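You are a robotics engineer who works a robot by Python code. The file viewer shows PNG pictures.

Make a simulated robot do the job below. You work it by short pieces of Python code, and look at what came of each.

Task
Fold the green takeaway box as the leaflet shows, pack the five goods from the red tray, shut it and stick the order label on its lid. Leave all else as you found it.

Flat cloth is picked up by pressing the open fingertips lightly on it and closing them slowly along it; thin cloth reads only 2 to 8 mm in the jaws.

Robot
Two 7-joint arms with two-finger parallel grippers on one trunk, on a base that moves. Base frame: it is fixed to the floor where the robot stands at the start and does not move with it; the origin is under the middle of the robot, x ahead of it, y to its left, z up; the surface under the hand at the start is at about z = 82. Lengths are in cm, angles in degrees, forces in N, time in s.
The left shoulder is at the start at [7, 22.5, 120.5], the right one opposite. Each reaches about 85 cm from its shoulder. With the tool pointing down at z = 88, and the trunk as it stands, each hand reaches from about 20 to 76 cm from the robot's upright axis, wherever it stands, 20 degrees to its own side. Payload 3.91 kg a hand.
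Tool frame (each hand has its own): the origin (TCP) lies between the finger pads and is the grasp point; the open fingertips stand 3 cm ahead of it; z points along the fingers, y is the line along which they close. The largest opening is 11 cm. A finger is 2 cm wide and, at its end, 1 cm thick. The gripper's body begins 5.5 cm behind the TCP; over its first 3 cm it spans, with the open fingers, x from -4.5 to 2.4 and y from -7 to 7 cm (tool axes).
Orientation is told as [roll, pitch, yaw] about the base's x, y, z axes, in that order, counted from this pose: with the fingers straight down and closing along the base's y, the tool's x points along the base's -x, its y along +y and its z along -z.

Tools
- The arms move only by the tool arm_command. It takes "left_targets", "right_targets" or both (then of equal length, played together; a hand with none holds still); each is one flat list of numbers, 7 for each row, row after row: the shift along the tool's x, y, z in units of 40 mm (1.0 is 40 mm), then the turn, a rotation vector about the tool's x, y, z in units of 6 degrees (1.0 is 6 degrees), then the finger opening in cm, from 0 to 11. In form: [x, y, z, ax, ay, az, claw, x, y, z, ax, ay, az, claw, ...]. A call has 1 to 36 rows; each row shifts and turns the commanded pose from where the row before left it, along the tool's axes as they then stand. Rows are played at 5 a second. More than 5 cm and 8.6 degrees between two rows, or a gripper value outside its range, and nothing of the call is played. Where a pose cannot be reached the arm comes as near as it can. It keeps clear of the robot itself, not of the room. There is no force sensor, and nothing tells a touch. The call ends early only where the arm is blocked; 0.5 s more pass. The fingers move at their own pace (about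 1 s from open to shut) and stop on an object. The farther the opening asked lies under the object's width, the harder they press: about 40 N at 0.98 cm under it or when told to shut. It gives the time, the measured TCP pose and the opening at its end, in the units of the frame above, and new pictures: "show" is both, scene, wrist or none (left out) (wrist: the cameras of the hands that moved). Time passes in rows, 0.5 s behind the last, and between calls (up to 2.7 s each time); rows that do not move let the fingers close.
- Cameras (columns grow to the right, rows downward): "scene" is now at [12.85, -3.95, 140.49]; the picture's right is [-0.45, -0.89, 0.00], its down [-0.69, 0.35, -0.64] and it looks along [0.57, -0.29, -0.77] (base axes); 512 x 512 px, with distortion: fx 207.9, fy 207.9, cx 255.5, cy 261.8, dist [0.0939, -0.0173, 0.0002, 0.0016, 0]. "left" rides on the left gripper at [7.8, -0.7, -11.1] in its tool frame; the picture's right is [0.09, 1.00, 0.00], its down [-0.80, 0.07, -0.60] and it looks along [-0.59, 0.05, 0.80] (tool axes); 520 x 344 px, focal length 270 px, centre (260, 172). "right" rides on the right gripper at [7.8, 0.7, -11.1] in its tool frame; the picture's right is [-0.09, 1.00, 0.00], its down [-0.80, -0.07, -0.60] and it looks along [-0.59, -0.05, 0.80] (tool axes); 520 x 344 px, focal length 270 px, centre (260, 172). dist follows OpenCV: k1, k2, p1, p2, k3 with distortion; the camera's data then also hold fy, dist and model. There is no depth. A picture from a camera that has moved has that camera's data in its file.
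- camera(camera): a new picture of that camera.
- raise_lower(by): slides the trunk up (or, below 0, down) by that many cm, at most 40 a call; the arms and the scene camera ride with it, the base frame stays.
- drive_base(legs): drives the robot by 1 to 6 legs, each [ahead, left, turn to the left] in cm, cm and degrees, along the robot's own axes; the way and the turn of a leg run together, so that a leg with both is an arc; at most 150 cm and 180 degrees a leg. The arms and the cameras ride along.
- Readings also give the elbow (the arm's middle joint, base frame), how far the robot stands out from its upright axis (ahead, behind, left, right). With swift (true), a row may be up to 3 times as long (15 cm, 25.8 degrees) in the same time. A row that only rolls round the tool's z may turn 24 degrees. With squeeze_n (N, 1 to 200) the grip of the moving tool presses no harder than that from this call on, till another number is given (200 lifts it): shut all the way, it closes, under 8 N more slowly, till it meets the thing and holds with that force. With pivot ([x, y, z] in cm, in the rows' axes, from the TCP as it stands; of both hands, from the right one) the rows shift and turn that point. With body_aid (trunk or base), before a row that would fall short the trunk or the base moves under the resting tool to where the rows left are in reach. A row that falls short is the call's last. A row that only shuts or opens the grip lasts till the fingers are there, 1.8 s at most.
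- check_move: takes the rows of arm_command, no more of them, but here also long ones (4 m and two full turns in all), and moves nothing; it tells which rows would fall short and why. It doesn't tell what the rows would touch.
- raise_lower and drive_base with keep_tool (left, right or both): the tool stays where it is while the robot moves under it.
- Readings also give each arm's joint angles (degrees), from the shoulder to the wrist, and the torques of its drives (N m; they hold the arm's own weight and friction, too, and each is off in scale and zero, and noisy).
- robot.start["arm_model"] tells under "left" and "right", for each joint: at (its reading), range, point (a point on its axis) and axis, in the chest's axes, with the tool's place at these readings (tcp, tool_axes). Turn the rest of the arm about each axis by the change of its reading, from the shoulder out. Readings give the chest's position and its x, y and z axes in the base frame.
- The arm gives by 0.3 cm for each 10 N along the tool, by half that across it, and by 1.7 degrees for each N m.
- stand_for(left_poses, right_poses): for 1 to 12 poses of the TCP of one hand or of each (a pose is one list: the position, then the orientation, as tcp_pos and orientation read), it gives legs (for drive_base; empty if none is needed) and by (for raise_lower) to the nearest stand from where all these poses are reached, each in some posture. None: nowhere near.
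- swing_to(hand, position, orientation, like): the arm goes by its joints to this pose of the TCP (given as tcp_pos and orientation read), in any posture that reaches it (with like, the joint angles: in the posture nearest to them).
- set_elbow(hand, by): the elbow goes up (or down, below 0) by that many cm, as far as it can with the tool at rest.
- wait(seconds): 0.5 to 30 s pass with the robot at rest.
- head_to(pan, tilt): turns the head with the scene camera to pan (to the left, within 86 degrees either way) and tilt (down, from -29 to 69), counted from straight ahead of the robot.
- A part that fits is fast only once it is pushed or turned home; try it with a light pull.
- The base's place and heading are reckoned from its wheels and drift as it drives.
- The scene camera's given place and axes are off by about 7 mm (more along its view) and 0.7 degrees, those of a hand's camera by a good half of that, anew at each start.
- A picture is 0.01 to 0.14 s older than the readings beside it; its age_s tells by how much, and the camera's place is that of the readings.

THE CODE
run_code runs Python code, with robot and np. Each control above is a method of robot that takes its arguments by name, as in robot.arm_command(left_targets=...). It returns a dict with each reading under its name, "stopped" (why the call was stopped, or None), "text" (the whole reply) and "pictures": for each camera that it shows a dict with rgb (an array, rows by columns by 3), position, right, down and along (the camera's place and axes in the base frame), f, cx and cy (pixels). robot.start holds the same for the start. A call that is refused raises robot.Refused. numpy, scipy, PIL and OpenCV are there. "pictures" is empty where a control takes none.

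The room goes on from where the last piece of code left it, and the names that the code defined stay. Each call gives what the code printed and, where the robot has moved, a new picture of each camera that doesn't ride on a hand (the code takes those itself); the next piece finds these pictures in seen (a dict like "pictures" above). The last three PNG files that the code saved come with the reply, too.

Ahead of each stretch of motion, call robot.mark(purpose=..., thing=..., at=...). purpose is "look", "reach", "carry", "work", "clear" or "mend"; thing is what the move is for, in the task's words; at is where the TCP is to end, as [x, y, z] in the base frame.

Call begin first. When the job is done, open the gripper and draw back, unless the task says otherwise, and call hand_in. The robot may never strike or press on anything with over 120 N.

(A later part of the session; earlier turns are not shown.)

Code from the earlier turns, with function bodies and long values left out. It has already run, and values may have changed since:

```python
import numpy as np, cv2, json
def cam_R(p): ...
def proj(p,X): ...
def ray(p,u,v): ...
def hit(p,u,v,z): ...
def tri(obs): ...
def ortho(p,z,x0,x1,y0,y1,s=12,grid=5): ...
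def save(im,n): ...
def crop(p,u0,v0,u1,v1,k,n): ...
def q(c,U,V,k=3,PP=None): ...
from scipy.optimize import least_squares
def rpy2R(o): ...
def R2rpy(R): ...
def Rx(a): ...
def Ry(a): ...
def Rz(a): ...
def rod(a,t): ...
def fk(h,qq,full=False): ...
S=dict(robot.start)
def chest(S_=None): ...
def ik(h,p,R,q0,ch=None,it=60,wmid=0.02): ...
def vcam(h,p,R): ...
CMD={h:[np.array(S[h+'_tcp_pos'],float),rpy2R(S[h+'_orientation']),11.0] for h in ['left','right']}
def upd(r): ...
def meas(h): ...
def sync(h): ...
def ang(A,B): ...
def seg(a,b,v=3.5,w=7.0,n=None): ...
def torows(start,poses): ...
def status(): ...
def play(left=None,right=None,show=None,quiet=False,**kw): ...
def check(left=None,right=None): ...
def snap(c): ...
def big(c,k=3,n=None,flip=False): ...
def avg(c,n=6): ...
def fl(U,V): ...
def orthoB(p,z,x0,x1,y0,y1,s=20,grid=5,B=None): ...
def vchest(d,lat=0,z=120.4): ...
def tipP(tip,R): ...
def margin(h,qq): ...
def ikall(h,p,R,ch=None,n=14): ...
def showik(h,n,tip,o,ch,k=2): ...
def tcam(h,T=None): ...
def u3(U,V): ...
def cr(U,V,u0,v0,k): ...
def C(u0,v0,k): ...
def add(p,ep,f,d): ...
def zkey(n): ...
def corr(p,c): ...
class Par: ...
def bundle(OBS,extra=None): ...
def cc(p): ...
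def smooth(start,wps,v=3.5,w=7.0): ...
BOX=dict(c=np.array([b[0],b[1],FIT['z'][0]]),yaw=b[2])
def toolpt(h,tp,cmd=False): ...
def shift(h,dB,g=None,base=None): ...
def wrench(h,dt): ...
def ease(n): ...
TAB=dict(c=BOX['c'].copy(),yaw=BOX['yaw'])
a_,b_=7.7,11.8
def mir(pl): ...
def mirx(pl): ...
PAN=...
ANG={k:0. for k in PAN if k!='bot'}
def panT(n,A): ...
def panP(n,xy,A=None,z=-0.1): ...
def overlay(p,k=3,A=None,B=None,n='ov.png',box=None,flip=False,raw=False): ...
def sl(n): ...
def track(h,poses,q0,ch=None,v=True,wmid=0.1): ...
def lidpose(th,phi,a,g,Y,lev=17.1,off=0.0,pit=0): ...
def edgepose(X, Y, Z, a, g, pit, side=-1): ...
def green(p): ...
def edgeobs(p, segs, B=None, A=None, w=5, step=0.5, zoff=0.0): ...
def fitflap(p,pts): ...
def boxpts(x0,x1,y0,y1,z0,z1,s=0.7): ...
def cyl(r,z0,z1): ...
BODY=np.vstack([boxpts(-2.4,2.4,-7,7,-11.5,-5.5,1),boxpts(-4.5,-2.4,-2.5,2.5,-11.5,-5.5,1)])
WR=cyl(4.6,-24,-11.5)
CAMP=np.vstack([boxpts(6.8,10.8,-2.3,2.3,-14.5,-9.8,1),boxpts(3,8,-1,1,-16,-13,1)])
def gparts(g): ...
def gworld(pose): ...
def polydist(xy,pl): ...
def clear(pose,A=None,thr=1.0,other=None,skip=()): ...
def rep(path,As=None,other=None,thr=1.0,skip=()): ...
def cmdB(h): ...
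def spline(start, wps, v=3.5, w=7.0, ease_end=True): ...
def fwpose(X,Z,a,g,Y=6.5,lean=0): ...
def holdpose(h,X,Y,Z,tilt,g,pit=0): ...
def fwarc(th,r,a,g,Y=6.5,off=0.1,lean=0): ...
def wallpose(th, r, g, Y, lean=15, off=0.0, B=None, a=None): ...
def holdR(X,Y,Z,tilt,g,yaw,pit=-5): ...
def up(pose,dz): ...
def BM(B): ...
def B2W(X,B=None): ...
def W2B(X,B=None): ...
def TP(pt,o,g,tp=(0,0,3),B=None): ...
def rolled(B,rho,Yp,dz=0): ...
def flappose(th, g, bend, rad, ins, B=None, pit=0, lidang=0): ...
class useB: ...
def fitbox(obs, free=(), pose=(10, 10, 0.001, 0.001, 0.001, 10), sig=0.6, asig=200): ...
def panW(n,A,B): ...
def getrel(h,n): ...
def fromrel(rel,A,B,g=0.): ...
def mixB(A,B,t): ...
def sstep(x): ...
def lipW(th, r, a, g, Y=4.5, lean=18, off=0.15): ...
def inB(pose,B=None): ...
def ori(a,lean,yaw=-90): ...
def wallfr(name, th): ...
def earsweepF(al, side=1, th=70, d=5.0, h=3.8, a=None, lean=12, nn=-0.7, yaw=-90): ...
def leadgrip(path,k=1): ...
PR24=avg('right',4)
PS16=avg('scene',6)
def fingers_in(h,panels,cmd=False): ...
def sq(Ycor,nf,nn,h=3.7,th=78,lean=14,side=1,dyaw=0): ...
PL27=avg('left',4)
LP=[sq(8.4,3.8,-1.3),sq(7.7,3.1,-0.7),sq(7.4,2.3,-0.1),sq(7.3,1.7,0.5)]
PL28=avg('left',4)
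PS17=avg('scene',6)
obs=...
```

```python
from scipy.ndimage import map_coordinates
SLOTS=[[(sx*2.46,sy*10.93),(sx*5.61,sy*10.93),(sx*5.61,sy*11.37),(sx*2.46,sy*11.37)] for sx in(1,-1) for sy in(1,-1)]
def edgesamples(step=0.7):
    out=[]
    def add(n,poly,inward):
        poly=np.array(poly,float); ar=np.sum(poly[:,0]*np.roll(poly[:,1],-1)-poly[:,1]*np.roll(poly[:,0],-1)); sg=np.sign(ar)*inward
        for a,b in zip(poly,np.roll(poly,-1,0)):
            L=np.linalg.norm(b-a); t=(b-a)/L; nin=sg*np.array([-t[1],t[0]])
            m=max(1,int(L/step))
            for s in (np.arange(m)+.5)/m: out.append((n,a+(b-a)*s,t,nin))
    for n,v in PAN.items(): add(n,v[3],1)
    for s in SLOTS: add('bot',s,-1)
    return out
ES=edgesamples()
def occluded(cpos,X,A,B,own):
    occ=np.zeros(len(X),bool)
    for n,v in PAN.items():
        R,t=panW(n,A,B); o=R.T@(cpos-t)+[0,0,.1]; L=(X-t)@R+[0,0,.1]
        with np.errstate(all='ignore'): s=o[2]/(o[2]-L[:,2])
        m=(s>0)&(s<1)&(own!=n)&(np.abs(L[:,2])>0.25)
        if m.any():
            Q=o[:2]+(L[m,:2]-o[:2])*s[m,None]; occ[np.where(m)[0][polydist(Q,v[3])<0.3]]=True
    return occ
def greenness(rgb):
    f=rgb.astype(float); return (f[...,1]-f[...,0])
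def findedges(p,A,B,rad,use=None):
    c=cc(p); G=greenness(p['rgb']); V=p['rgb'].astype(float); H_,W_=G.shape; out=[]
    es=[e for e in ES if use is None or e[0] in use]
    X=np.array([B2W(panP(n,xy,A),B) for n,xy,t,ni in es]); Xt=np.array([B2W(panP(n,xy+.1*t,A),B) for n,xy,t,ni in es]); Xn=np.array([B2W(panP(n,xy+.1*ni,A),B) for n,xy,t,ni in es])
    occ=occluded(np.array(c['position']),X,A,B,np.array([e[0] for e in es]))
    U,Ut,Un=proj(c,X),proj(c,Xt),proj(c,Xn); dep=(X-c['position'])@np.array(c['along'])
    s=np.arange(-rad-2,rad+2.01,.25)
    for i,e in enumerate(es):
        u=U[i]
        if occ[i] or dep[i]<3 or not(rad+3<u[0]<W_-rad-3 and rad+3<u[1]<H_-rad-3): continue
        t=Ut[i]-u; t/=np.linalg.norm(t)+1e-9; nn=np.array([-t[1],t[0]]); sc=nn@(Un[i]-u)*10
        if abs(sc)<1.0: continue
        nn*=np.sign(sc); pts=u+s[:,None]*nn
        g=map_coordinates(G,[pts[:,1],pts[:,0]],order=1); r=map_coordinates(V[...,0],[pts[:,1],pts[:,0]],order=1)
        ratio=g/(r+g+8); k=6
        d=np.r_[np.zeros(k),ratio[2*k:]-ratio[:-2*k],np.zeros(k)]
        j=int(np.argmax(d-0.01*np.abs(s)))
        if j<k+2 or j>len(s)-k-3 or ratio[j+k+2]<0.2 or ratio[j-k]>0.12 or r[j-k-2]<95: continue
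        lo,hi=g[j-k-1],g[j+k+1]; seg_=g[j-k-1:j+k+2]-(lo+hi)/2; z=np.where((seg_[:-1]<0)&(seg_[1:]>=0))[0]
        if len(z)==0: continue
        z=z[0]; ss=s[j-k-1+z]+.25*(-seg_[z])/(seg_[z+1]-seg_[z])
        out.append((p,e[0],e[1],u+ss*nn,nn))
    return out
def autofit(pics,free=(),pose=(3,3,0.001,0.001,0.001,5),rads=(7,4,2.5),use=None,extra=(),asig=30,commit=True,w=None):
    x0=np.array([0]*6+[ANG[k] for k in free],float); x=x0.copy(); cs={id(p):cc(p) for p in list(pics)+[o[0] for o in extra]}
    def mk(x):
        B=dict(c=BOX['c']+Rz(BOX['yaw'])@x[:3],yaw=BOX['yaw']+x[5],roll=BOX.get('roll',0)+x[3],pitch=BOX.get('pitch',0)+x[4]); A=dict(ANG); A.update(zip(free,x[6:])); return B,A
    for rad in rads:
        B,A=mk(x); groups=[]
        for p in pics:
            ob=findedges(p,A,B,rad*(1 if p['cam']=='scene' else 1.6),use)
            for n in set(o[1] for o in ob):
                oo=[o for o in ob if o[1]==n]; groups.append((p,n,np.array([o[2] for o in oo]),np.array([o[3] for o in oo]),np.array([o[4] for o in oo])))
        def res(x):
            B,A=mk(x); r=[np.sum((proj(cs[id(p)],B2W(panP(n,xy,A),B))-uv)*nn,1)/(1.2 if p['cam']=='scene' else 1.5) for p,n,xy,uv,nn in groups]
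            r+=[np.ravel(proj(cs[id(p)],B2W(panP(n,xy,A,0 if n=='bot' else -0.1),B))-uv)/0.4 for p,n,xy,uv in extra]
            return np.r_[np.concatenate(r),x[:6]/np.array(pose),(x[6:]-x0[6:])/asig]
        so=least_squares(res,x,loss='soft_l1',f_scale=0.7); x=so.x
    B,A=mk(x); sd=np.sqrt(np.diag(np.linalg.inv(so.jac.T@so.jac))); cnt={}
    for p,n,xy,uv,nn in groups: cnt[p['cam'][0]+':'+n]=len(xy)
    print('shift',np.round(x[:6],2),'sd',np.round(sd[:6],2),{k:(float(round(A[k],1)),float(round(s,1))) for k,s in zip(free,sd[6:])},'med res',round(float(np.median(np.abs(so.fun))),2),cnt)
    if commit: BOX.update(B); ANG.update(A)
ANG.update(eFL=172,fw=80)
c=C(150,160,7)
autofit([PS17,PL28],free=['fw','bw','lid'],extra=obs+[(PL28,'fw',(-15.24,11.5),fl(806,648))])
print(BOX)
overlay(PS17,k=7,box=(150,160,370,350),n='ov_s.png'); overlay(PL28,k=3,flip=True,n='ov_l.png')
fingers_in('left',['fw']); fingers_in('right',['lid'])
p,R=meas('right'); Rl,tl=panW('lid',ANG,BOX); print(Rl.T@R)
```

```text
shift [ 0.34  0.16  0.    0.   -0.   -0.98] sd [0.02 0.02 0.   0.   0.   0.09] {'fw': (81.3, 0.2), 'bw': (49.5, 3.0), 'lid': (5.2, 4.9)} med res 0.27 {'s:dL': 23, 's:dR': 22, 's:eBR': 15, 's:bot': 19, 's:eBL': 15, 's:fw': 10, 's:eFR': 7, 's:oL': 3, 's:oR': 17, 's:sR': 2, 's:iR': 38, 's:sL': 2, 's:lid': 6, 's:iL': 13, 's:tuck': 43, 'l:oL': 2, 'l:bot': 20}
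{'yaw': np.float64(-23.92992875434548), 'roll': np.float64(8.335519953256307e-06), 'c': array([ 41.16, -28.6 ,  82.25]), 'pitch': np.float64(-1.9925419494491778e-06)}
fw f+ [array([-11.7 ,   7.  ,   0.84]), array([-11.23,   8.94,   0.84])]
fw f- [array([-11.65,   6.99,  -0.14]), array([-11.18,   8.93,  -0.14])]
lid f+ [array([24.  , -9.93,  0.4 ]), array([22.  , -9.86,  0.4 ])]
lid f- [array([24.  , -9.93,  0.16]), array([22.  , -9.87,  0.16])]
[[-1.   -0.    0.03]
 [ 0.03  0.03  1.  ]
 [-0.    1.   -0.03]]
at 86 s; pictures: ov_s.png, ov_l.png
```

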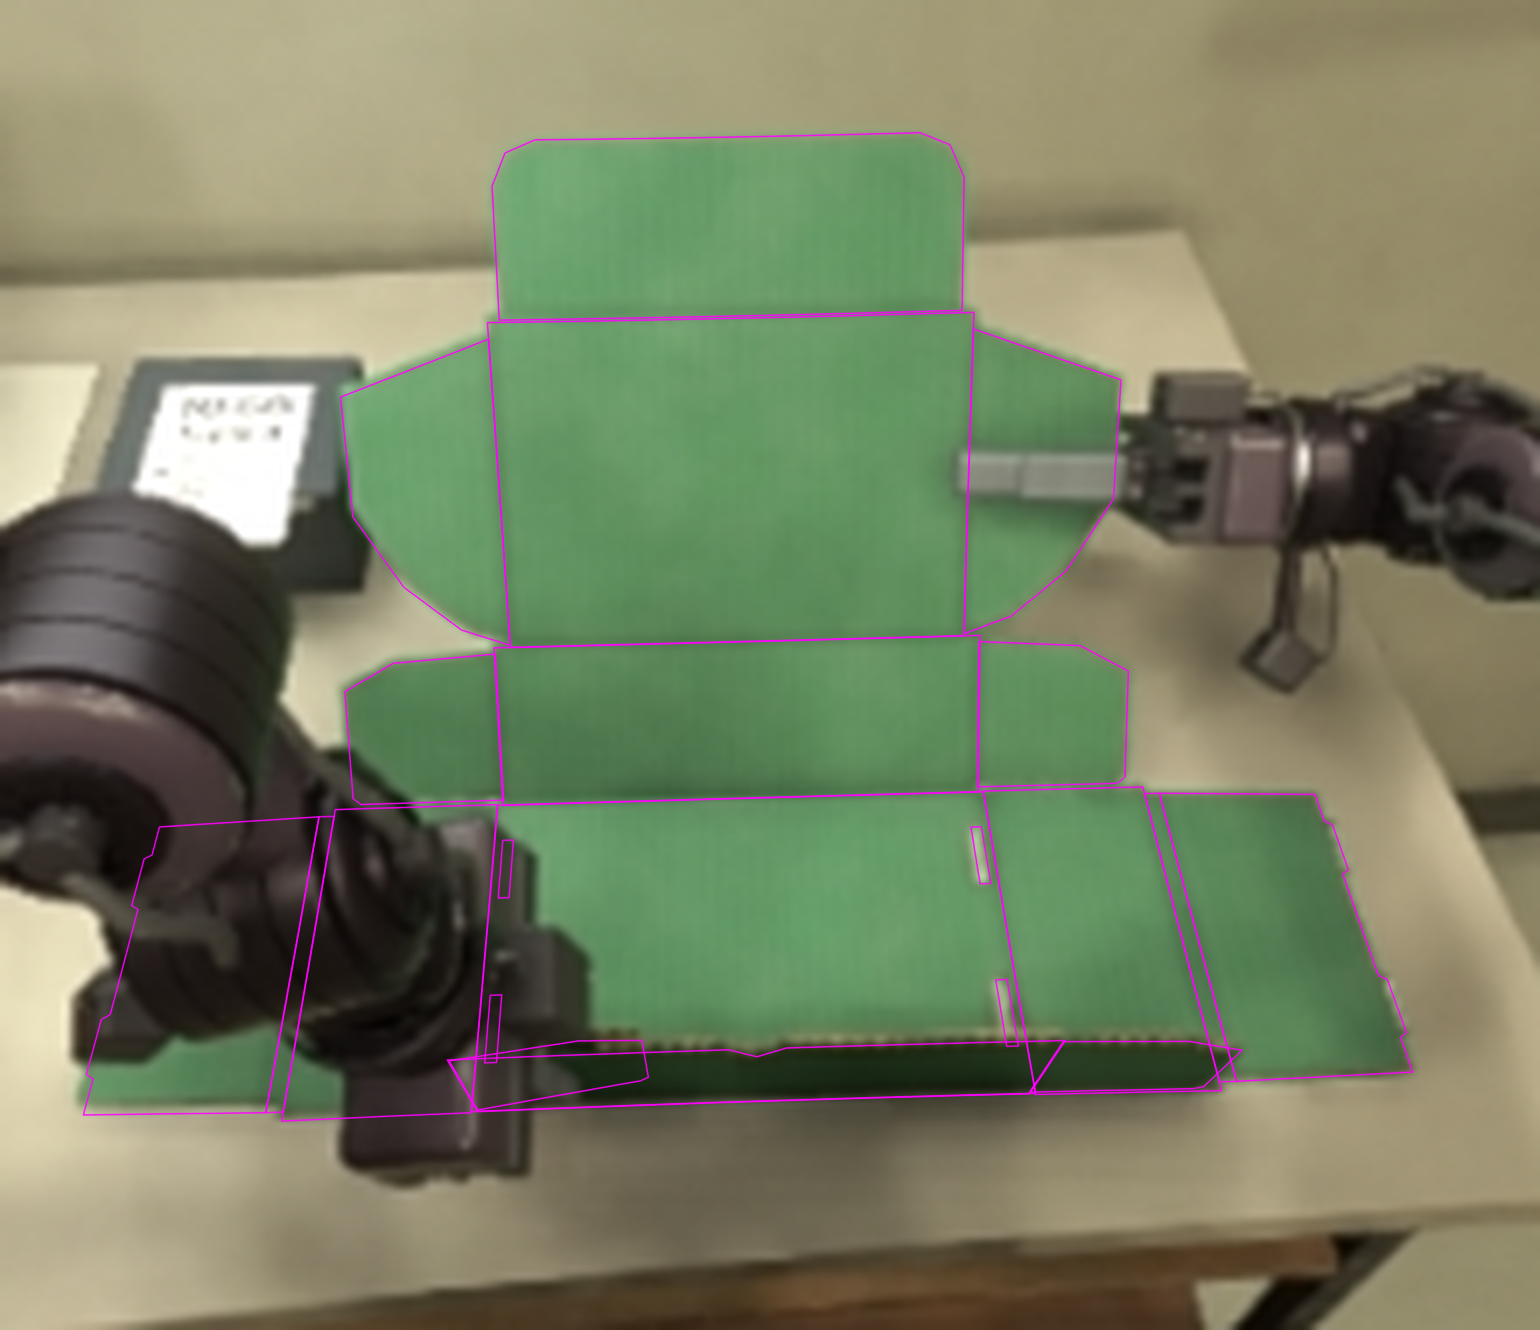

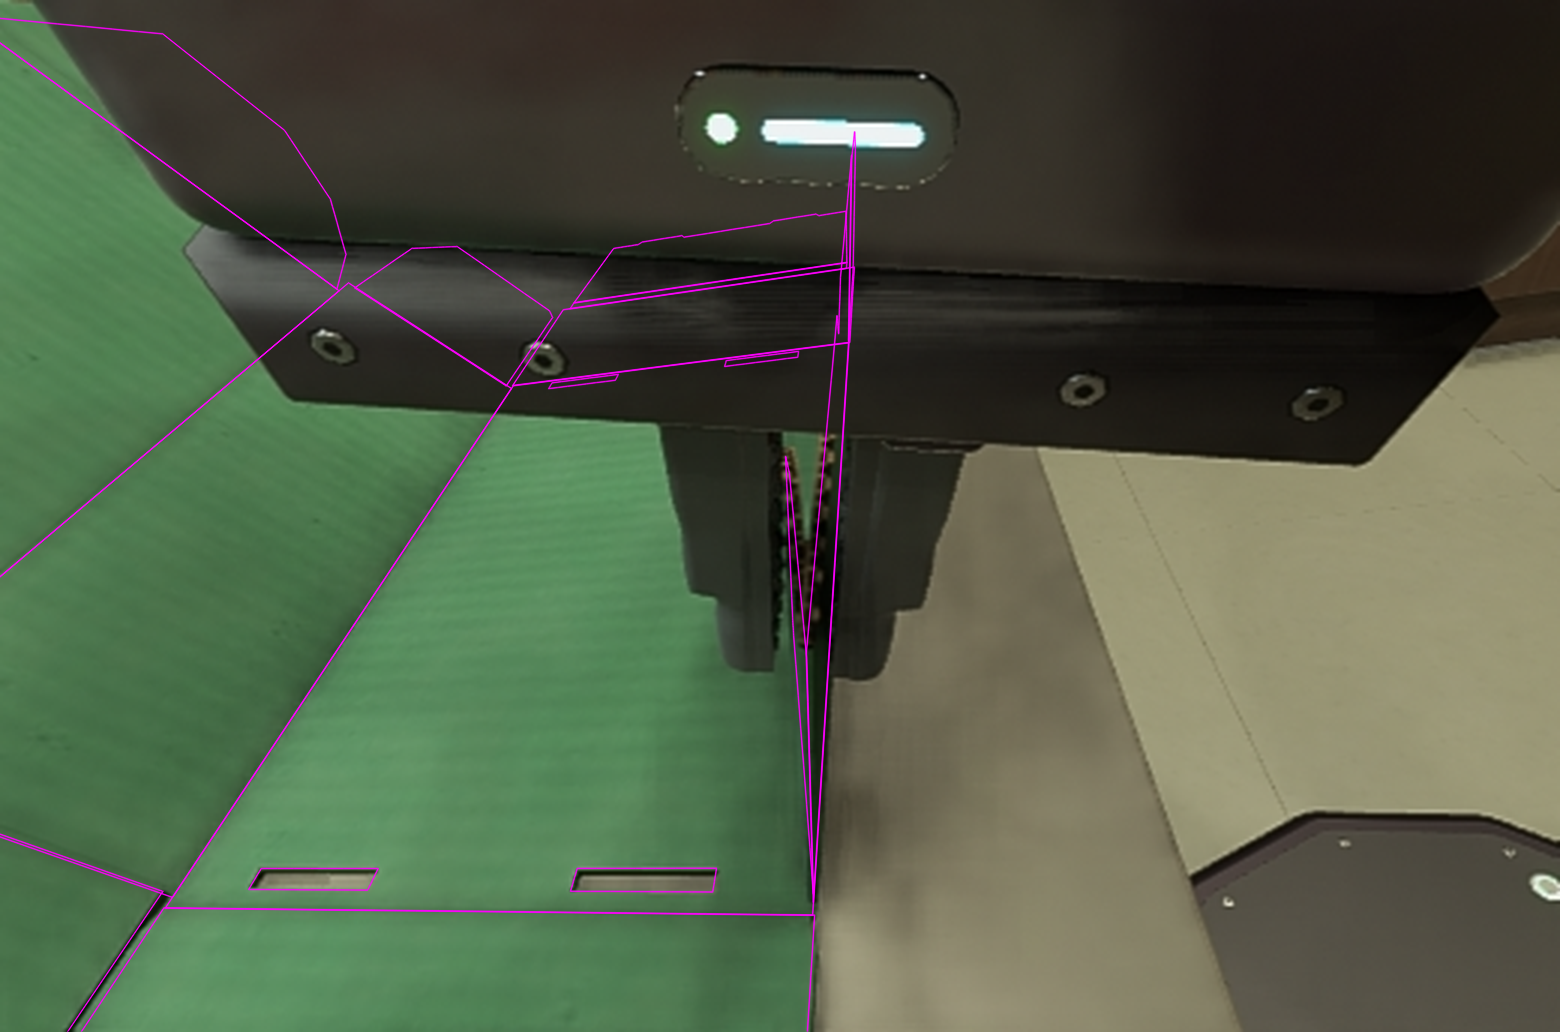

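```python
ANG.update(bw=51.5,lid=3.2)
FPT=None
def earpush(name,al,A,R,d=5.0,h=4.0,g=0.0,B=None,extra=0.0):
    # closed finger tip on the outer face of ear 'name' at angle al
    A=dict(ANG,**A); A[name]=al; Rp,tp=panT(name,A); sx=1 if name[1]=='B' else -1; sy=1 if name[2]=='L' else -1
    pt=Rp@np.array([sx*(a_+h),sy*(11.5+d),-0.1])+tp; no=-Rp[:,2]
    G=gparts(g); F=np.vstack([G['f+'],G['f-']])-[0,0,3.05]; L=(pt+F@R.T-tp)@Rp; m=polydist(L[:,:2],PAN[name][3])<0.25
    off=(L[m,2]+0.1).max()+0.11+extra
    return TP(pt+no*off,R,g,(0,0,3.05),B)
def mincl(pose,A,skip=()):
    c=clear(pose,dict(ANG,**A),3.0,None,skip); 
    c=[(float(x.split()[-1]),x) for x in c]
    return min(c) if c else (3,'')
for bw in (55,70,82):
    print('bw',bw)
    for al in (-8,45,90,130,163):
        out=[]
        for yaw in (-90,-60):
          for a in range(-40,41,10):
            for lean in (15,25,35,45,55):
                A=dict(bw=bw,lid=0,eFL=100,fw=77,eBL=al); R=ori(a,lean,yaw); p=earpush('eBL',al,A,R)
                tipd=np.linalg.norm(W2B(p[0]+p[1]@[0,0,3.05])-panP('eBL',(11.7,16.5),dict(ANG,**A)))
                if tipd>1.9: continue
                m=mincl(p,A,('eBL',))
                if m[0]>=1.0: out.append((yaw,a,lean))
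        print(al,out)
```

```text
bw 55
-8 []
45 [(-90, -40, 45), (-90, -40, 55), (-90, -30, 45), (-90, -30, 55), (-90, -20, 35), (-90, -20, 45), (-90, -20, 55), (-90, -10, 35), (-90, -10, 45), (-90, -10, 55), (-90, 0, 25), (-90, 0, 35), (-90, 0, 45), (-90, 0, 55), (-90, 10, 35), (-90, 10, 45), (-90, 10, 55), (-90, 20, 35), (-90, 20, 45), (-90, 20, 55), (-90, 30, 35), (-90, 30, 45), (-90, 30, 55), (-90, 40, 35), (-90, 40, 45), (-90, 40, 55), (-60, -40, 45), (-60, -40, 55), (-60, -30, 45), (-60, -30, 55), (-60, -20, 35), (-60, -20, 45), (-60, -20, 55), (-60, -10, 25), (-60, -10, 35), (-60, -10, 45), (-60, -10, 55), (-60, 0, 35), (-60, 0, 45), (-60, 0, 55), (-60, 10, 35), (-60, 10, 45), (-60, 10, 55), (-60, 20, 35), (-60, 20, 45), (-60, 20, 55), (-60, 30, 35), (-60, 30, 45), (-60, 30, 55), (-60, 40, 35), (-60, 40, 45)]
90 [(-90, -40, 55), (-90, -30, 55), (-90, -20, 55), (-90, -10, 15), (-90, -10, 25), (-90, -10, 35), (-90, -10, 45), (-90, -10, 55), (-90, 0, 15), (-90, 0, 25), (-90, 0, 35), (-90, 0, 45), (-90, 0, 55), (-90, 10, 15), (-90, 10, 25), (-90, 10, 35), (-90, 10, 45), (-90, 10, 55), (-90, 20, 15), (-90, 20, 25), (-90, 20, 35), (-90, 20, 45), (-90, 20, 55), (-90, 30, 15), (-90, 30, 25), (-90, 30, 35), (-90, 30, 45), (-90, 30, 55), (-90, 40, 15), (-90, 40, 25), (-90, 40, 35), (-90, 40, 45), (-90, 40, 55), (-60, -40, 55), (-60, -30, 35), (-60, -30, 45), (-60, -30, 55), (-60, -20, 35), (-60, -20, 45), (-60, -20, 55), (-60, -10, 15), (-60, -10, 25), (-60, -10, 35), (-60, -10, 45), (-60, -10, 55), (-60, 0, 15), (-60, 0, 25), (-60, 0, 35), (-60, 0, 45), (-60, 0, 55), (-60, 10, 15), (-60, 10, 25), (-60, 10, 35), (-60, 10, 45), (-60, 10, 55), (-60, 20, 15), (-60, 20, 25), (-60, 20, 35), (-60, 20, 45), (-60, 20, 55), (-60, 30, 15), (-60, 30, 25), (-60, 30, 35), (-60, 30, 45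), (-60, 30, 55), (-60, 40, 15), (-60, 40, 25), (-60, 40, 35), (-60, 40, 45), (-60, 40, 55)]
130 [(-90, -10, 15), (-90, -10, 25), (-90, 0, 15), (-90, 0, 25), (-90, 0, 35), (-90, 0, 45), (-90, 0, 55), (-90, 10, 15), (-90, 10, 25), (-90, 10, 35), (-90, 10, 45), (-90, 10, 55), (-90, 20, 15), (-90, 20, 25), (-90, 20, 35), (-90, 20, 45), (-90, 20, 55), (-90, 30, 15), (-90, 30, 25), (-90, 30, 35), (-90, 30, 45), (-90, 30, 55), (-90, 40, 45), (-90, 40, 55), (-60, -20, 55), (-60, -10, 15), (-60, -10, 55), (-60, 0, 15), (-60, 0, 25), (-60, 0, 35), (-60, 0, 45), (-60, 10, 15), (-60, 10, 25), (-60, 10, 35), (-60, 10, 45), (-60, 10, 55), (-60, 20, 15), (-60, 20, 25), (-60, 20, 35), (-60, 20, 45), (-60, 20, 55), (-60, 30, 15), (-60, 30, 25), (-60, 30, 35), (-60, 30, 45), (-60, 30, 55), (-60, 40, 45), (-60, 40, 55)]
163 [(-90, 10, 15), (-90, 10, 25), (-90, 10, 35), (-90, 20, 15), (-90, 20, 25), (-90, 20, 35), (-90, 20, 45), (-90, 30, 45), (-90, 30, 55), (-90, 40, 55), (-60, 0, 15), (-60, 10, 15), (-60, 10, 25), (-60, 10, 35), (-60, 20, 15), (-60, 20, 25), (-60, 20, 35), (-60, 20, 45), (-60, 30, 15), (-60, 30, 25), (-60, 30, 45), (-60, 30, 55), (-60, 40, 15)]
bw 70
-8 [(-90, -40, 35), (-90, -40, 45), (-90, -30, 35), (-90, -30, 45), (-60, -40, 45), (-60, -30, 45), (-60, -30, 55)]
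45 [(-90, -40, 45), (-90, -40, 55), (-90, -30, 45), (-90, -30, 55), (-90, -20, 45), (-90, -20, 55), (-90, -10, 35), (-90, -10, 45), (-90, -10, 55), (-90, 0, 35), (-90, 0, 45), (-90, 0, 55), (-90, 10, 35), (-90, 10, 45), (-90, 10, 55), (-90, 20, 25), (-90, 20, 35), (-90, 20, 45), (-90, 20, 55), (-90, 30, 25), (-90, 30, 35), (-90, 30, 45), (-90, 30, 55), (-90, 40, 35), (-90, 40, 45), (-90, 40, 55), (-60, -40, 55), (-60, -30, 45), (-60, -30, 55), (-60, -20, 45), (-60, -20, 55), (-60, -10, 35), (-60, -10, 45), (-60, -10, 55), (-60, 0, 15), (-60, 0, 25), (-60, 0, 35), (-60, 0, 45), (-60, 0, 55), (-60, 10, 25), (-60, 10, 35), (-60, 10, 45), (-60, 10, 55), (-60, 20, 35), (-60, 20, 45), (-60, 20, 55), (-60, 30, 35), (-60, 30, 45), (-60, 30, 55), (-60, 40, 35), (-60, 40, 45)]
90 [(-90, -30, 55), (-90, -20, 55), (-90, -10, 55), (-90, 0, 55), (-90, 10, 15), (-90, 10, 25), (-90, 10, 35), (-90, 10, 45), (-90, 10, 55), (-90, 20, 15), (-90, 20, 25), (-90, 20, 35), (-90, 20, 45), (-90, 20, 55), (-90, 30, 15), (-90, 30, 25), (-90, 30, 35), (-90, 30, 45), (-90, 30, 55), (-90, 40, 15), (-90, 40, 25), (-90, 40, 35), (-90, 40, 45), (-90, 40, 55), (-60, -40, 55), (-60, -30, 55), (-60, -20, 55), (-60, -10, 35), (-60, -10, 45), (-60, -10, 55), (-60, 0, 35), (-60, 0, 45), (-60, 0, 55), (-60, 10, 15), (-60, 10, 25), (-60, 10, 35), (-60, 10, 45), (-60, 10, 55), (-60, 20, 15), (-60, 20, 25), (-60, 20, 35), (-60, 20, 45), (-60, 20, 55), (-60, 30, 15), (-60, 30, 25), (-60, 30, 35), (-60, 30, 45), (-60, 30, 55), (-60, 40, 15), (-60, 40, 25), (-60, 40, 35), (-60, 40, 45), (-60, 40, 55)]
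130 [(-90, 10, 15), (-90, 10, 25), (-90, 10, 35), (-90, 20, 15), (-90, 20, 25), (-90, 20, 35), (-90, 20, 45), (-90, 20, 55), (-90, 30, 15), (-90, 30, 25), (-90, 30, 35), (-90, 30, 45), (-90, 30, 55), (-90, 40, 45), (-90, 40, 55), (-60, -10, 55), (-60, 0, 55), (-60, 10, 15), (-60, 10, 25), (-60, 10, 35), (-60, 20, 15), (-60, 20, 25), (-60, 20, 35), (-60, 20, 45), (-60, 20, 55), (-60, 30, 15), (-60, 30, 25), (-60, 30, 35), (-60, 30, 45), (-60, 30, 55), (-60, 40, 45)]
163 [(-90, 20, 15), (-90, 20, 25), (-90, 40, 55), (-60, 20, 15), (-60, 20, 25), (-60, 30, 15), (-60, 30, 25), (-60, 40, 15)]
bw 82
-8 [(-90, -40, 35), (-90, -40, 45), (-90, -40, 55), (-90, -30, 35), (-90, -30, 45), (-90, -30, 55), (-90, -20, 35), (-90, -20, 45), (-90, -20, 55), (-60, -40, 35), (-60, -40, 45), (-60, -30, 45), (-60, -30, 55), (-60, -20, 55)]
45 [(-90, -40, 45), (-90, -40, 55), (-90, -30, 45), (-90, -30, 55), (-90, -20, 45), (-90, -20, 55), (-90, -10, 45), (-90, -10, 55), (-90, 0, 35), (-90, 0, 45), (-90, 0, 55), (-90, 10, 35), (-90, 10, 45), (-90, 10, 55), (-90, 20, 35), (-90, 20, 45), (-90, 20, 55), (-90, 30, 25), (-90, 30, 35), (-90, 30, 45), (-90, 30, 55), (-90, 40, 35), (-90, 40, 45), (-90, 40, 55), (-60, -40, 45), (-60, -40, 55), (-60, -30, 45), (-60, -30, 55), (-60, -20, 45), (-60, -20, 55), (-60, -10, 45), (-60, -10, 55), (-60, 0, 35), (-60, 0, 45), (-60, 0, 55), (-60, 10, 15), (-60, 10, 25), (-60, 10, 35), (-60, 10, 45), (-60, 10, 55), (-60, 20, 25), (-60, 20, 35), (-60, 20, 45), (-60, 20, 55), (-60, 30, 35), (-60, 30, 45), (-60, 30, 55), (-60, 40, 35), (-60, 40, 45)]
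90 [(-90, -10, 55), (-90, 0, 55), (-90, 20, 15), (-90, 20, 25), (-90, 20, 35), (-90, 20, 45), (-90, 20, 55), (-90, 30, 15), (-90, 30, 25), (-90, 30, 35), (-90, 30, 45), (-90, 30, 55), (-90, 40, 15), (-90, 40, 25), (-90, 40, 35), (-90, 40, 45), (-90, 40, 55), (-60, -20, 55), (-60, -10, 55), (-60, 0, 35), (-60, 0, 45), (-60, 0, 55), (-60, 10, 35), (-60, 10, 45), (-60, 10, 55), (-60, 20, 15), (-60, 20, 25), (-60, 20, 35), (-60, 20, 45), (-60, 20, 55), (-60, 30, 15), (-60, 30, 25), (-60, 30, 35), (-60, 30, 45), (-60, 30, 55), (-60, 40, 25), (-60, 40, 35), (-60, 40, 45)]
130 [(-90, 20, 15), (-90, 20, 25), (-90, 30, 35), (-90, 30, 45), (-90, 30, 55), (-90, 40, 45), (-90, 40, 55), (-60, 0, 55), (-60, 10, 55), (-60, 20, 15), (-60, 20, 25), (-60, 20, 55), (-60, 30, 15), (-60, 30, 35), (-60, 30, 45), (-60, 30, 55)]
163 [(-60, 30, 15)]
at 86 s; pictures: none, as the robot has not moved
```

```python
for bw in (52,62):
    for al in (-8,10):
        print('bw',bw,'al',al)
        for a in (-35,-25,-15,-5):
            s=''
            for lean in (30,38,46,54):
                A=dict(bw=bw,lid=0,eFL=100,fw=77,eBL=al); R=ori(a,lean,-90); p=earpush('eBL',al,A,R,d=5.6,h=4.8)
                tip=W2B(p[0]+p[1]@[0,0,3.05]); m=mincl(p,A,('eBL',))
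                s+=f' | {lean}: {np.round(tip,1)} {m[1]}'
            print(a,s)
```

```text
bw 52 al -8
-35  | 30: [12.3 16.9  2.4] body/dL -0.0 | 38: [12.3 16.9  2.4] body/dL 1.0 | 46: [12.3 16.9  2.4] f+/table 1.5 | 54: [12.3 16.9  2.4] cam/table 0.3
-25  | 30: [12.4 16.8  2.3] body/dL 0.3 | 38: [12.5 16.8  2.3] body/dL 1.0 | 46: [12.5 16.8  2.3] f+/table 1.4 | 54: [12.4 16.8  2.3] cam/table 0.4
-15  | 30: [12.7 16.8  2.1] body/dL 0.1 | 38: [12.8 16.8  2. ] body/dL 1.0 | 46: [12.8 16.8  2. ] f+/table 1.3 | 54: [12.8 16.8  2. ] cam/table 0.5
-5  | 30: [13.8 16.6  1.2] body/dL -0.1 | 38: [13.8 16.6  1.2] body/dL 0.8 | 46: [13.7 16.6  1.3] f+/table 0.7 | 54: [13.  16.7  1.9] cam/table 0.7
bw 52 al 10
-35  | 30: [10.8 17.2  3.6] body/dL 0.1 | 38: [10.8 17.2  3.6] body/dL 1.3 | 46: [10.8 17.2  3.6] body/dL 2.6 | 54: [10.8 17.2  3.6] cam/table 1.5
-25  | 30: [11.  17.3  3.4] body/dL 0.2 | 38: [10.9 17.3  3.5] body/dL 1.4 | 46: [10.9 17.2  3.5] body/dL 2.7 | 54: [10.9 17.2  3.5] cam/table 1.7
-15  | 30: [11.2 17.3  3.3] body/dL 0.7 | 38: [11.2 17.3  3.3] body/dL 1.6 | 46: [11.1 17.3  3.3] f+/table 2.6 | 54: [11.  17.3  3.4] cam/table 1.8
-5  | 30: [11.5 17.4  3. ] body/dL 2.0 | 38: [11.4 17.4  3.1] body/dL 2.5 | 46: [11.4 17.3  3.1] f+/table 2.5 | 54: [11.3 17.3  3.2] cam/table 2.0
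bw 62 al -8
-35  | 30: [11.7 16.9  3.2] body/dL 0.5 | 38: [11.7 16.9  3.2] body/dL 1.2 | 46: [11.7 16.9  3.2] f+/table 2.3 | 54: [11.7 16.9  3.2] cam/table 1.1
-25  | 30: [11.8 16.9  3.2] body/dL -0.0 | 38: [11.8 16.9  3.2] body/dL 1.0 | 46: [11.8 16.9  3.2] body/dL 2.3 | 54: [11.8 16.9  3.2] cam/table 1.3
-15  | 30: [11.9 16.8  3.1] body/dL 0.3 | 38: [12.  16.8  3.1] body/dL 1.0 | 46: [12.  16.8  3.1] body/dL 2.3 | 54: [12.  16.8  3.1] cam/table 1.5
-5  | 30: [12.3 16.8  2.9] body/dL 0.1 | 38: [12.3 16.8  2.9] body/dL 1.0 | 46: [12.3 16.8  2.9] body/dL 2.3 | 54: [12.3 16.8  2.9] cam/table 1.7
bw 62 al 10
-35  | 30: [10.  17.2  4.1] body/dL 0.1 | 38: [10.  17.2  4.1] body/dL 1.3 | 46: [10.  17.2  4.1] body/dL 2.6 | 54: [10.  17.2  4.1] cam/table 2.0
-25  | 30: [10.1 17.2  4.1] body/dL 0.1 | 38: [10.1 17.2  4.1] body/dL 1.3 | 46: [10.1 17.2  4.1] body/dL 2.6 | 54: [10.1 17.2  4.1] cam/table 2.2
-15  | 30: [10.3 17.3  3.9] body/dL 0.2 | 38: [10.3 17.3  4. ] body/dL 1.4 | 46: [10.2 17.2  4. ] body/dL 2.7 | 54: [10.2 17.2  4. ] cam/table 2.5
-5  | 30: [10.6 17.3  3.8] body/dL 0.7 | 38: [10.5 17.3  3.8] body/dL 1.6 | 46: [10.5 17.3  3.9] body/dL 2.8 | 54: [10.4 17.3  3.9] cam/table 2.7
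at 86 s; pictures: none, as the robot has not moved
```

```python
c=C(150,160,7); cp=cc(PS16)
for uv in [(137,590),(364,588)]:
    X=hit(cp,*c(*uv),82.05); print('foot',W2B(X),W2B(X,TAB))
for z in (5,6,7,8):
    print(z,[np.round(W2B(hit(cp,*c(*uv),82.05+z),TAB)[:2],1) for uv in [(95,495),(135,357),(362,356),(120,542),(287,540),(163,384),(315,383)]])
overlay(PS16,k=14,box=(155,200,215,255),n='z.png',raw=True)
overlay(PR24,k=3,flip=True,n='ov_r.png',raw=True)
```

```text
foot [22.36 31.86 -0.2 ] [12.77 32.41 -0.2 ]
foot [22.18 19.92 -0.2 ] [13.06 20.46 -0.2 ]
5 [array([14.8, 33.4]), array([25.8, 34.1]), array([26.2, 21.6]), array([11.4, 31.3]), array([11.7, 23.1]), array([23.5, 32. ]), array([23.8, 23.8])]
6 [array([13.7, 32.8]), array([24.6, 33.5]), array([25. , 21.2]), array([10.4, 30.7]), array([10.7, 22.7]), array([22.3, 31.4]), array([22.6, 23.4])]
7 [array([12.7, 32.1]), array([23.3, 32.8]), array([23.7, 20.8]), array([ 9.5, 30.1]), array([ 9.7, 22.2]), array([21.1, 30.8]), array([21.4, 22.9])]
8 [array([11.6, 31.5]), array([22. , 32.2]), array([22.5, 20.4]), array([ 8.5, 29.5]), array([ 8.7, 21.8]), array([19.9, 30.2]), array([20.2, 22.5])]
at 86 s; pictures: z.png, ov_r.png
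```

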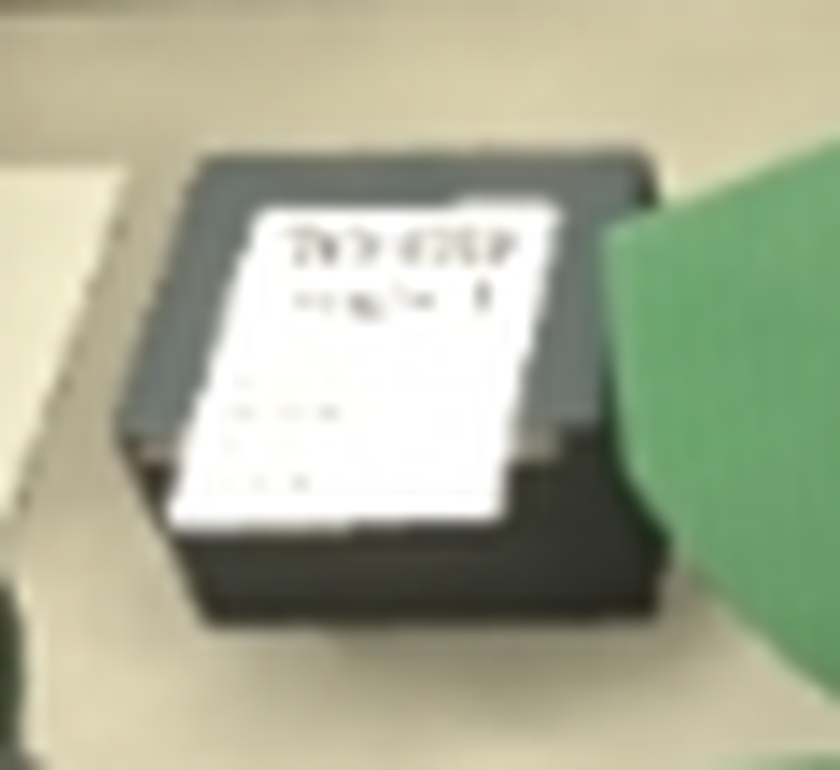

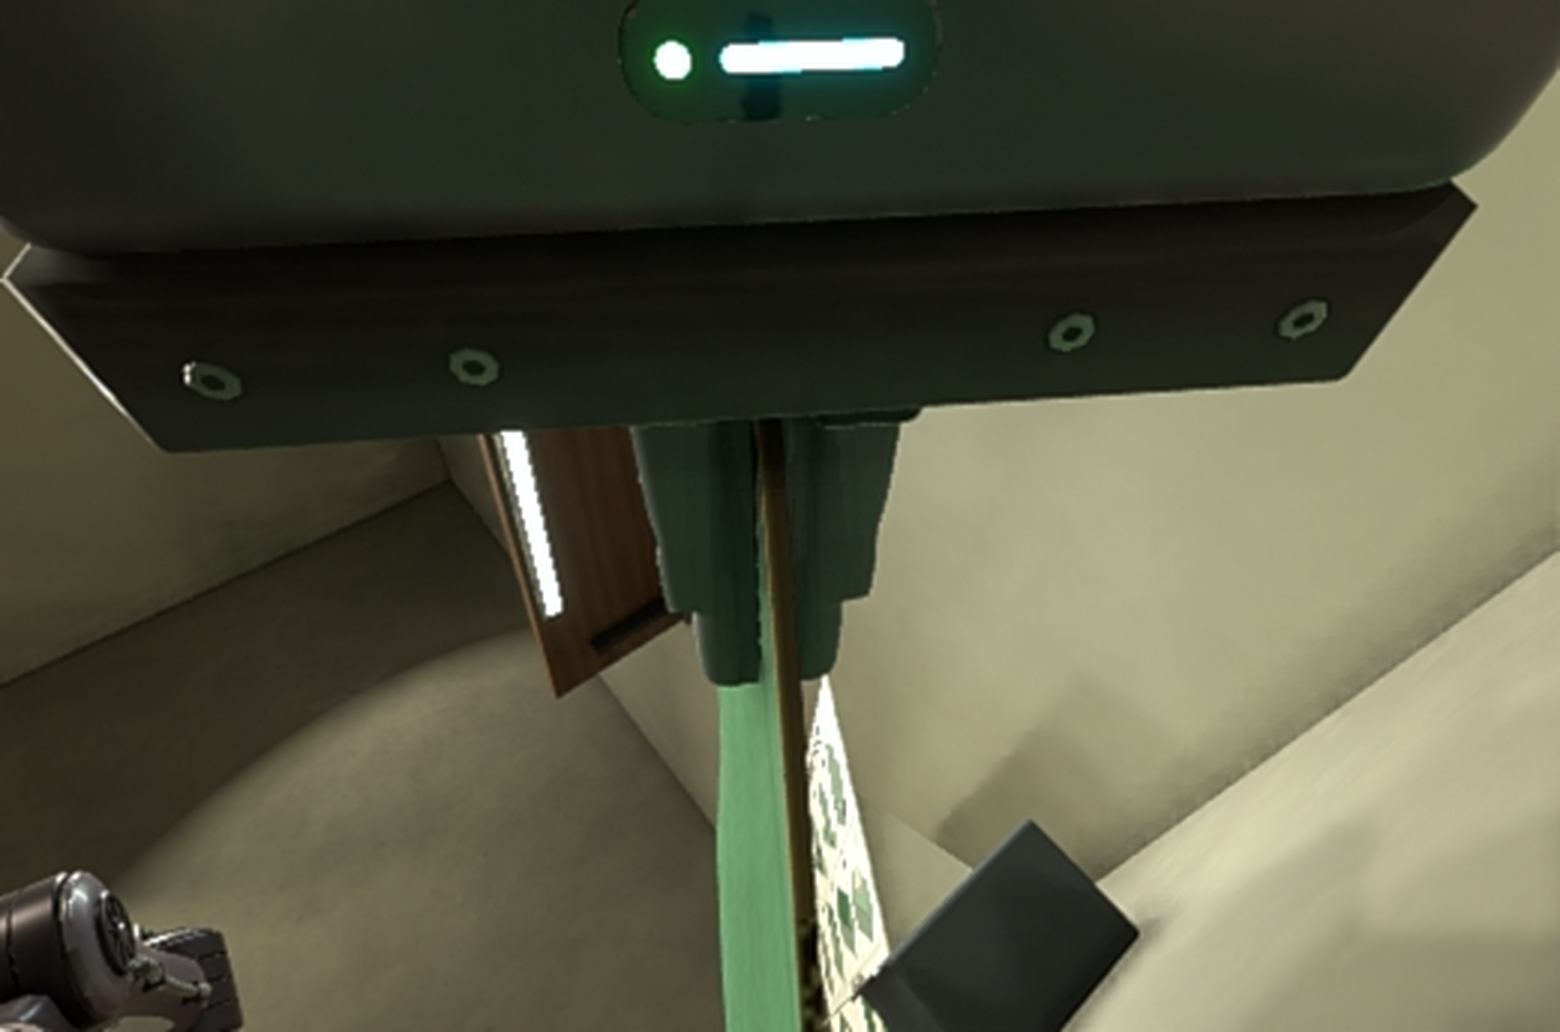

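```python
OBST={'disp':([12.8,20.4,-0.2],[23.8,32.5,6.9]),'label':([9.3,22.0,6.3],[21.5,30.8,7.2]),'tray':([-20,34.3,-0.2],[8,70,2.2])}
_clear0=clear if '_clear0' not in globals() else _clear0
def clear(pose,A=None,thr=1.0,other=None,skip=()):
    out=_clear0(pose,A,thr,other,skip)
    for k,X in gworld(pose).items():
        T=W2B(B2W(X),TAB)
        for n,(lo,hi) in OBST.items():
            d=np.linalg.norm(np.maximum(np.maximum(np.array(lo)-T,T-np.array(hi)),0),axis=1).min()
            if d<thr+0.8: out.append(f'{k}/{n} {d:.1f}')
    return out
bw=74
sched=[(-9,5.6,4.6,0,43,-84),(8,5.5,4.5,2,41,-82),(26,5.3,4.4,5,38,-79),(45,5.2,4.3,9,35,-76),(64,5.1,4.2,13,32,-72),(83,5,4.2,17,29,-68),(102,5,4.2,20,26,-64),(121,5,4.2,23,23,-60),(138,5,4.2,25,20,-57),(152,5,4.2,26,18,-55),(163,5,4.2,26,17,-54)]
SW=[];As=[]
for al,d,h,a,lean,yaw in sched:
    A=dict(bw=bw,lid=0,eFL=100,fw=77,eBL=al); p=earpush('eBL',al,A,ori(a,lean,yaw),d=d,h=h); SW.append(p); As.append(A)
    print(al,W2B(p[0]+p[1]@[0,0,3.05]),clear(p,dict(ANG,**A),2.0,None,('eBL',)))
track('left',SW,S['left_joint angles']);
```

```text
-9 [11.37 16.77  3.63] ['body/dL 1.7', 'body/label 0.8']
8 [ 9.6  17.15  4.04] ['body/dL 2.0']
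26 [ 7.82 16.84  4.44] ['body/dL 1.9']
45 [ 6.31 16.17  4.77] []
64 [ 5.04 14.99  5.03] []
83 [ 4.24 13.39  5.26] []
102 [ 3.93 11.55  5.35] []
121 [4.29 9.69 5.25] []
138 [4.93 8.45 5.06] []
152 [5.71 7.58 4.84] []
163 [6.47 7.03 4.62] ['f+/bw 1.5']
0 [ 79  48 -95  74 -53  34  40] 0.0 0.0 m 31
1 [ 78  53 -92  82 -53  28  43] 0.0 0.0 m 31
2 [ 77  57 -90  91 -53  21  48] 0.0 0.0 m 31
3 [ 75  60 -88  99 -52  13  52] 0.0 0.0 m 32
4 [ 74  62 -87 106 -51   5  58] 0.0 0.0 m 33
5 [ 73  61 -85 112 -51  -4  65] 0.0 0.0 m 32
6 [ 72  58 -85 114 -52 -12  71] 0.0 0.0 m 30
7 [ 72  54 -84 115 -53 -19  78] 0.0 0.0 m 29
8 [ 72  50 -84 114 -56 -25  83] 0.0 0.0 m 28
9 [ 72  46 -84 112 -57 -28  87] 0.0 0.0 m 27
10 [ 72  44 -84 110 -59 -28  88] 0.0 0.0 m 25
at 86 s; pictures: none, as the robot has not moved
```

```python
relR=getrel('right','lid'); print(relR)
kw=dict(th=80)
rel=[sq(7.4,2.4,-0.4,**kw),sq(8.2,3.7,-1.0,**kw),sq(9.4,4.6,-1.3,**kw),sq(10.8,5.0,-1.3,**kw)]
rel[0][2]=4.2; rel[1][2]=5.9; rel[2][2]=6.3
wps=[TP([-6.2,13.8,5.5],ori(11,17,-89),5.5,(0,0,3.05)),TP([-3,17.5,7.0],ori(10,24,-88),2.5,(0,0,3.05)),TP([5,21.3,7.5],ori(9,36,-85),0,(0,0,3.05)),TP([10.8,21.0,7.0],ori(8,42,-84),0,(0,0,3.05))]
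LP=rel+spline(rel[-1],wps,v=3.6,w=7.5)
n=len(LP); print(n)
e=np.r_[np.zeros(3),ease(n-5),1,1]
As=[dict(bw=51.5+(74-51.5)*t,lid=3.2*(1-t),fw=77,eFL=100) for t in e]
RP=[fromrel(relR,A,BOX) for A in As]
for p in LP: print(W2B(p[0]+p[1]@[0,0,3.05]),round(p[2],1))
rep(LP[4:],As[4:],RP[4:],thr=1.2)
check(left=LP,right=RP)
```

```text
('lid', array([ 22.72, -12.89,   0.05]), array([[-1.  , -0.  ,  0.03],
       [ 0.03,  0.04,  1.  ],
       [-0.  ,  1.  , -0.04]]))
12
[-7.36  8.37  3.72] 4.2
[-7.01  9.17  3.78] 5.9
[-6.72 10.37  3.83] 6.3
[-6.52 11.77  3.87] 6.3
[-6.28 13.48  5.31] 5.7
[-4.89 15.86  6.5 ] 3.9
[-2.52 17.86  7.04] 2.2
[ 0.12 19.71  7.24] 1.0
[ 3.09 21.08  7.41] 0.2
[ 6.13 21.25  7.5 ] 0.0
[ 9.32 21.09  7.2 ] 0.0
[10.8 21.   7. ] 0.0
  0 f-/fw 0.9, f-/eFL 0.9
every row is in reach
at 86 s; pictures: scene
```

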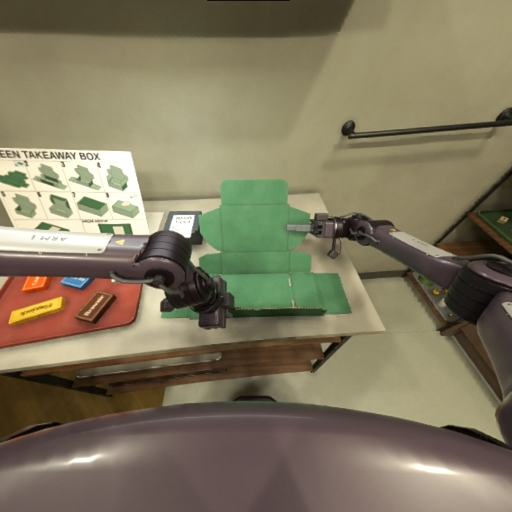

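```python
robot.mark(purpose='reach',thing='left back ear of the green takeaway box',at=[float(x) for x in LP[-1][0]])
play(left=LP,right=RP)
ANG.update(bw=74,lid=0,fw=77,eFL=100)
PS18=avg('scene',6); PL29=avg('left',4)
autofit([PS18,PL29],free=['bw','lid'],asig=4)
overlay(PS18,k=7,box=(150,160,370,350),n='ov_s.png'); overlay(PL29,k=3,flip=True,n='ov_l.png')
```

```text
left [ 60.18 -12.    91.45] [   5.6  -42.2 -113.3] gap 3.4 err [ 0.09 -0.21 -0.04] 0.2 q [88.5, 59.4, -103.6, 85.8, -45.7, 32.5, 40.2]
right [ 46.66 -45.15  96.75] [ 94.9 -73.9 -31.3] gap 0.24 err [ 0.04 -0.02  0.12] 0.6 q [63.5, 47.4, -88.3, 68.6, 0.7, 69.2, 81.3]
shift [-0.35  0.47  0.   -0.    0.   -1.45] sd [0.03 0.04 0.   0.   0.   0.1 ] {'bw': (71.1, 0.5), 'lid': (1.9, 0.8)} med res 0.37 {'s:dL': 21, 's:dR': 19, 's:eBR': 16, 's:bot': 24, 's:eBL': 16, 's:fw': 5, 's:eFR': 5, 's:oL': 16, 's:oR': 10, 's:eFL': 5, 's:sR': 1, 's:iR': 39, 's:sL': 2, 's:lid': 8, 's:iL': 40, 's:tuck': 43, 'l:dL': 2, 'l:eBL': 7, 'l:fw': 4, 'l:bw': 3, 'l:eFR': 3, 'l:oL': 6, 'l:eFL': 6, 'l:oR': 2, 'l:sR': 2, 'l:iR': 12, 'l:sL': 1, 'l:lid': 6, 'l:iL': 2}
at 90 s; pictures: scene, ov_s.png, ov_l.png
```

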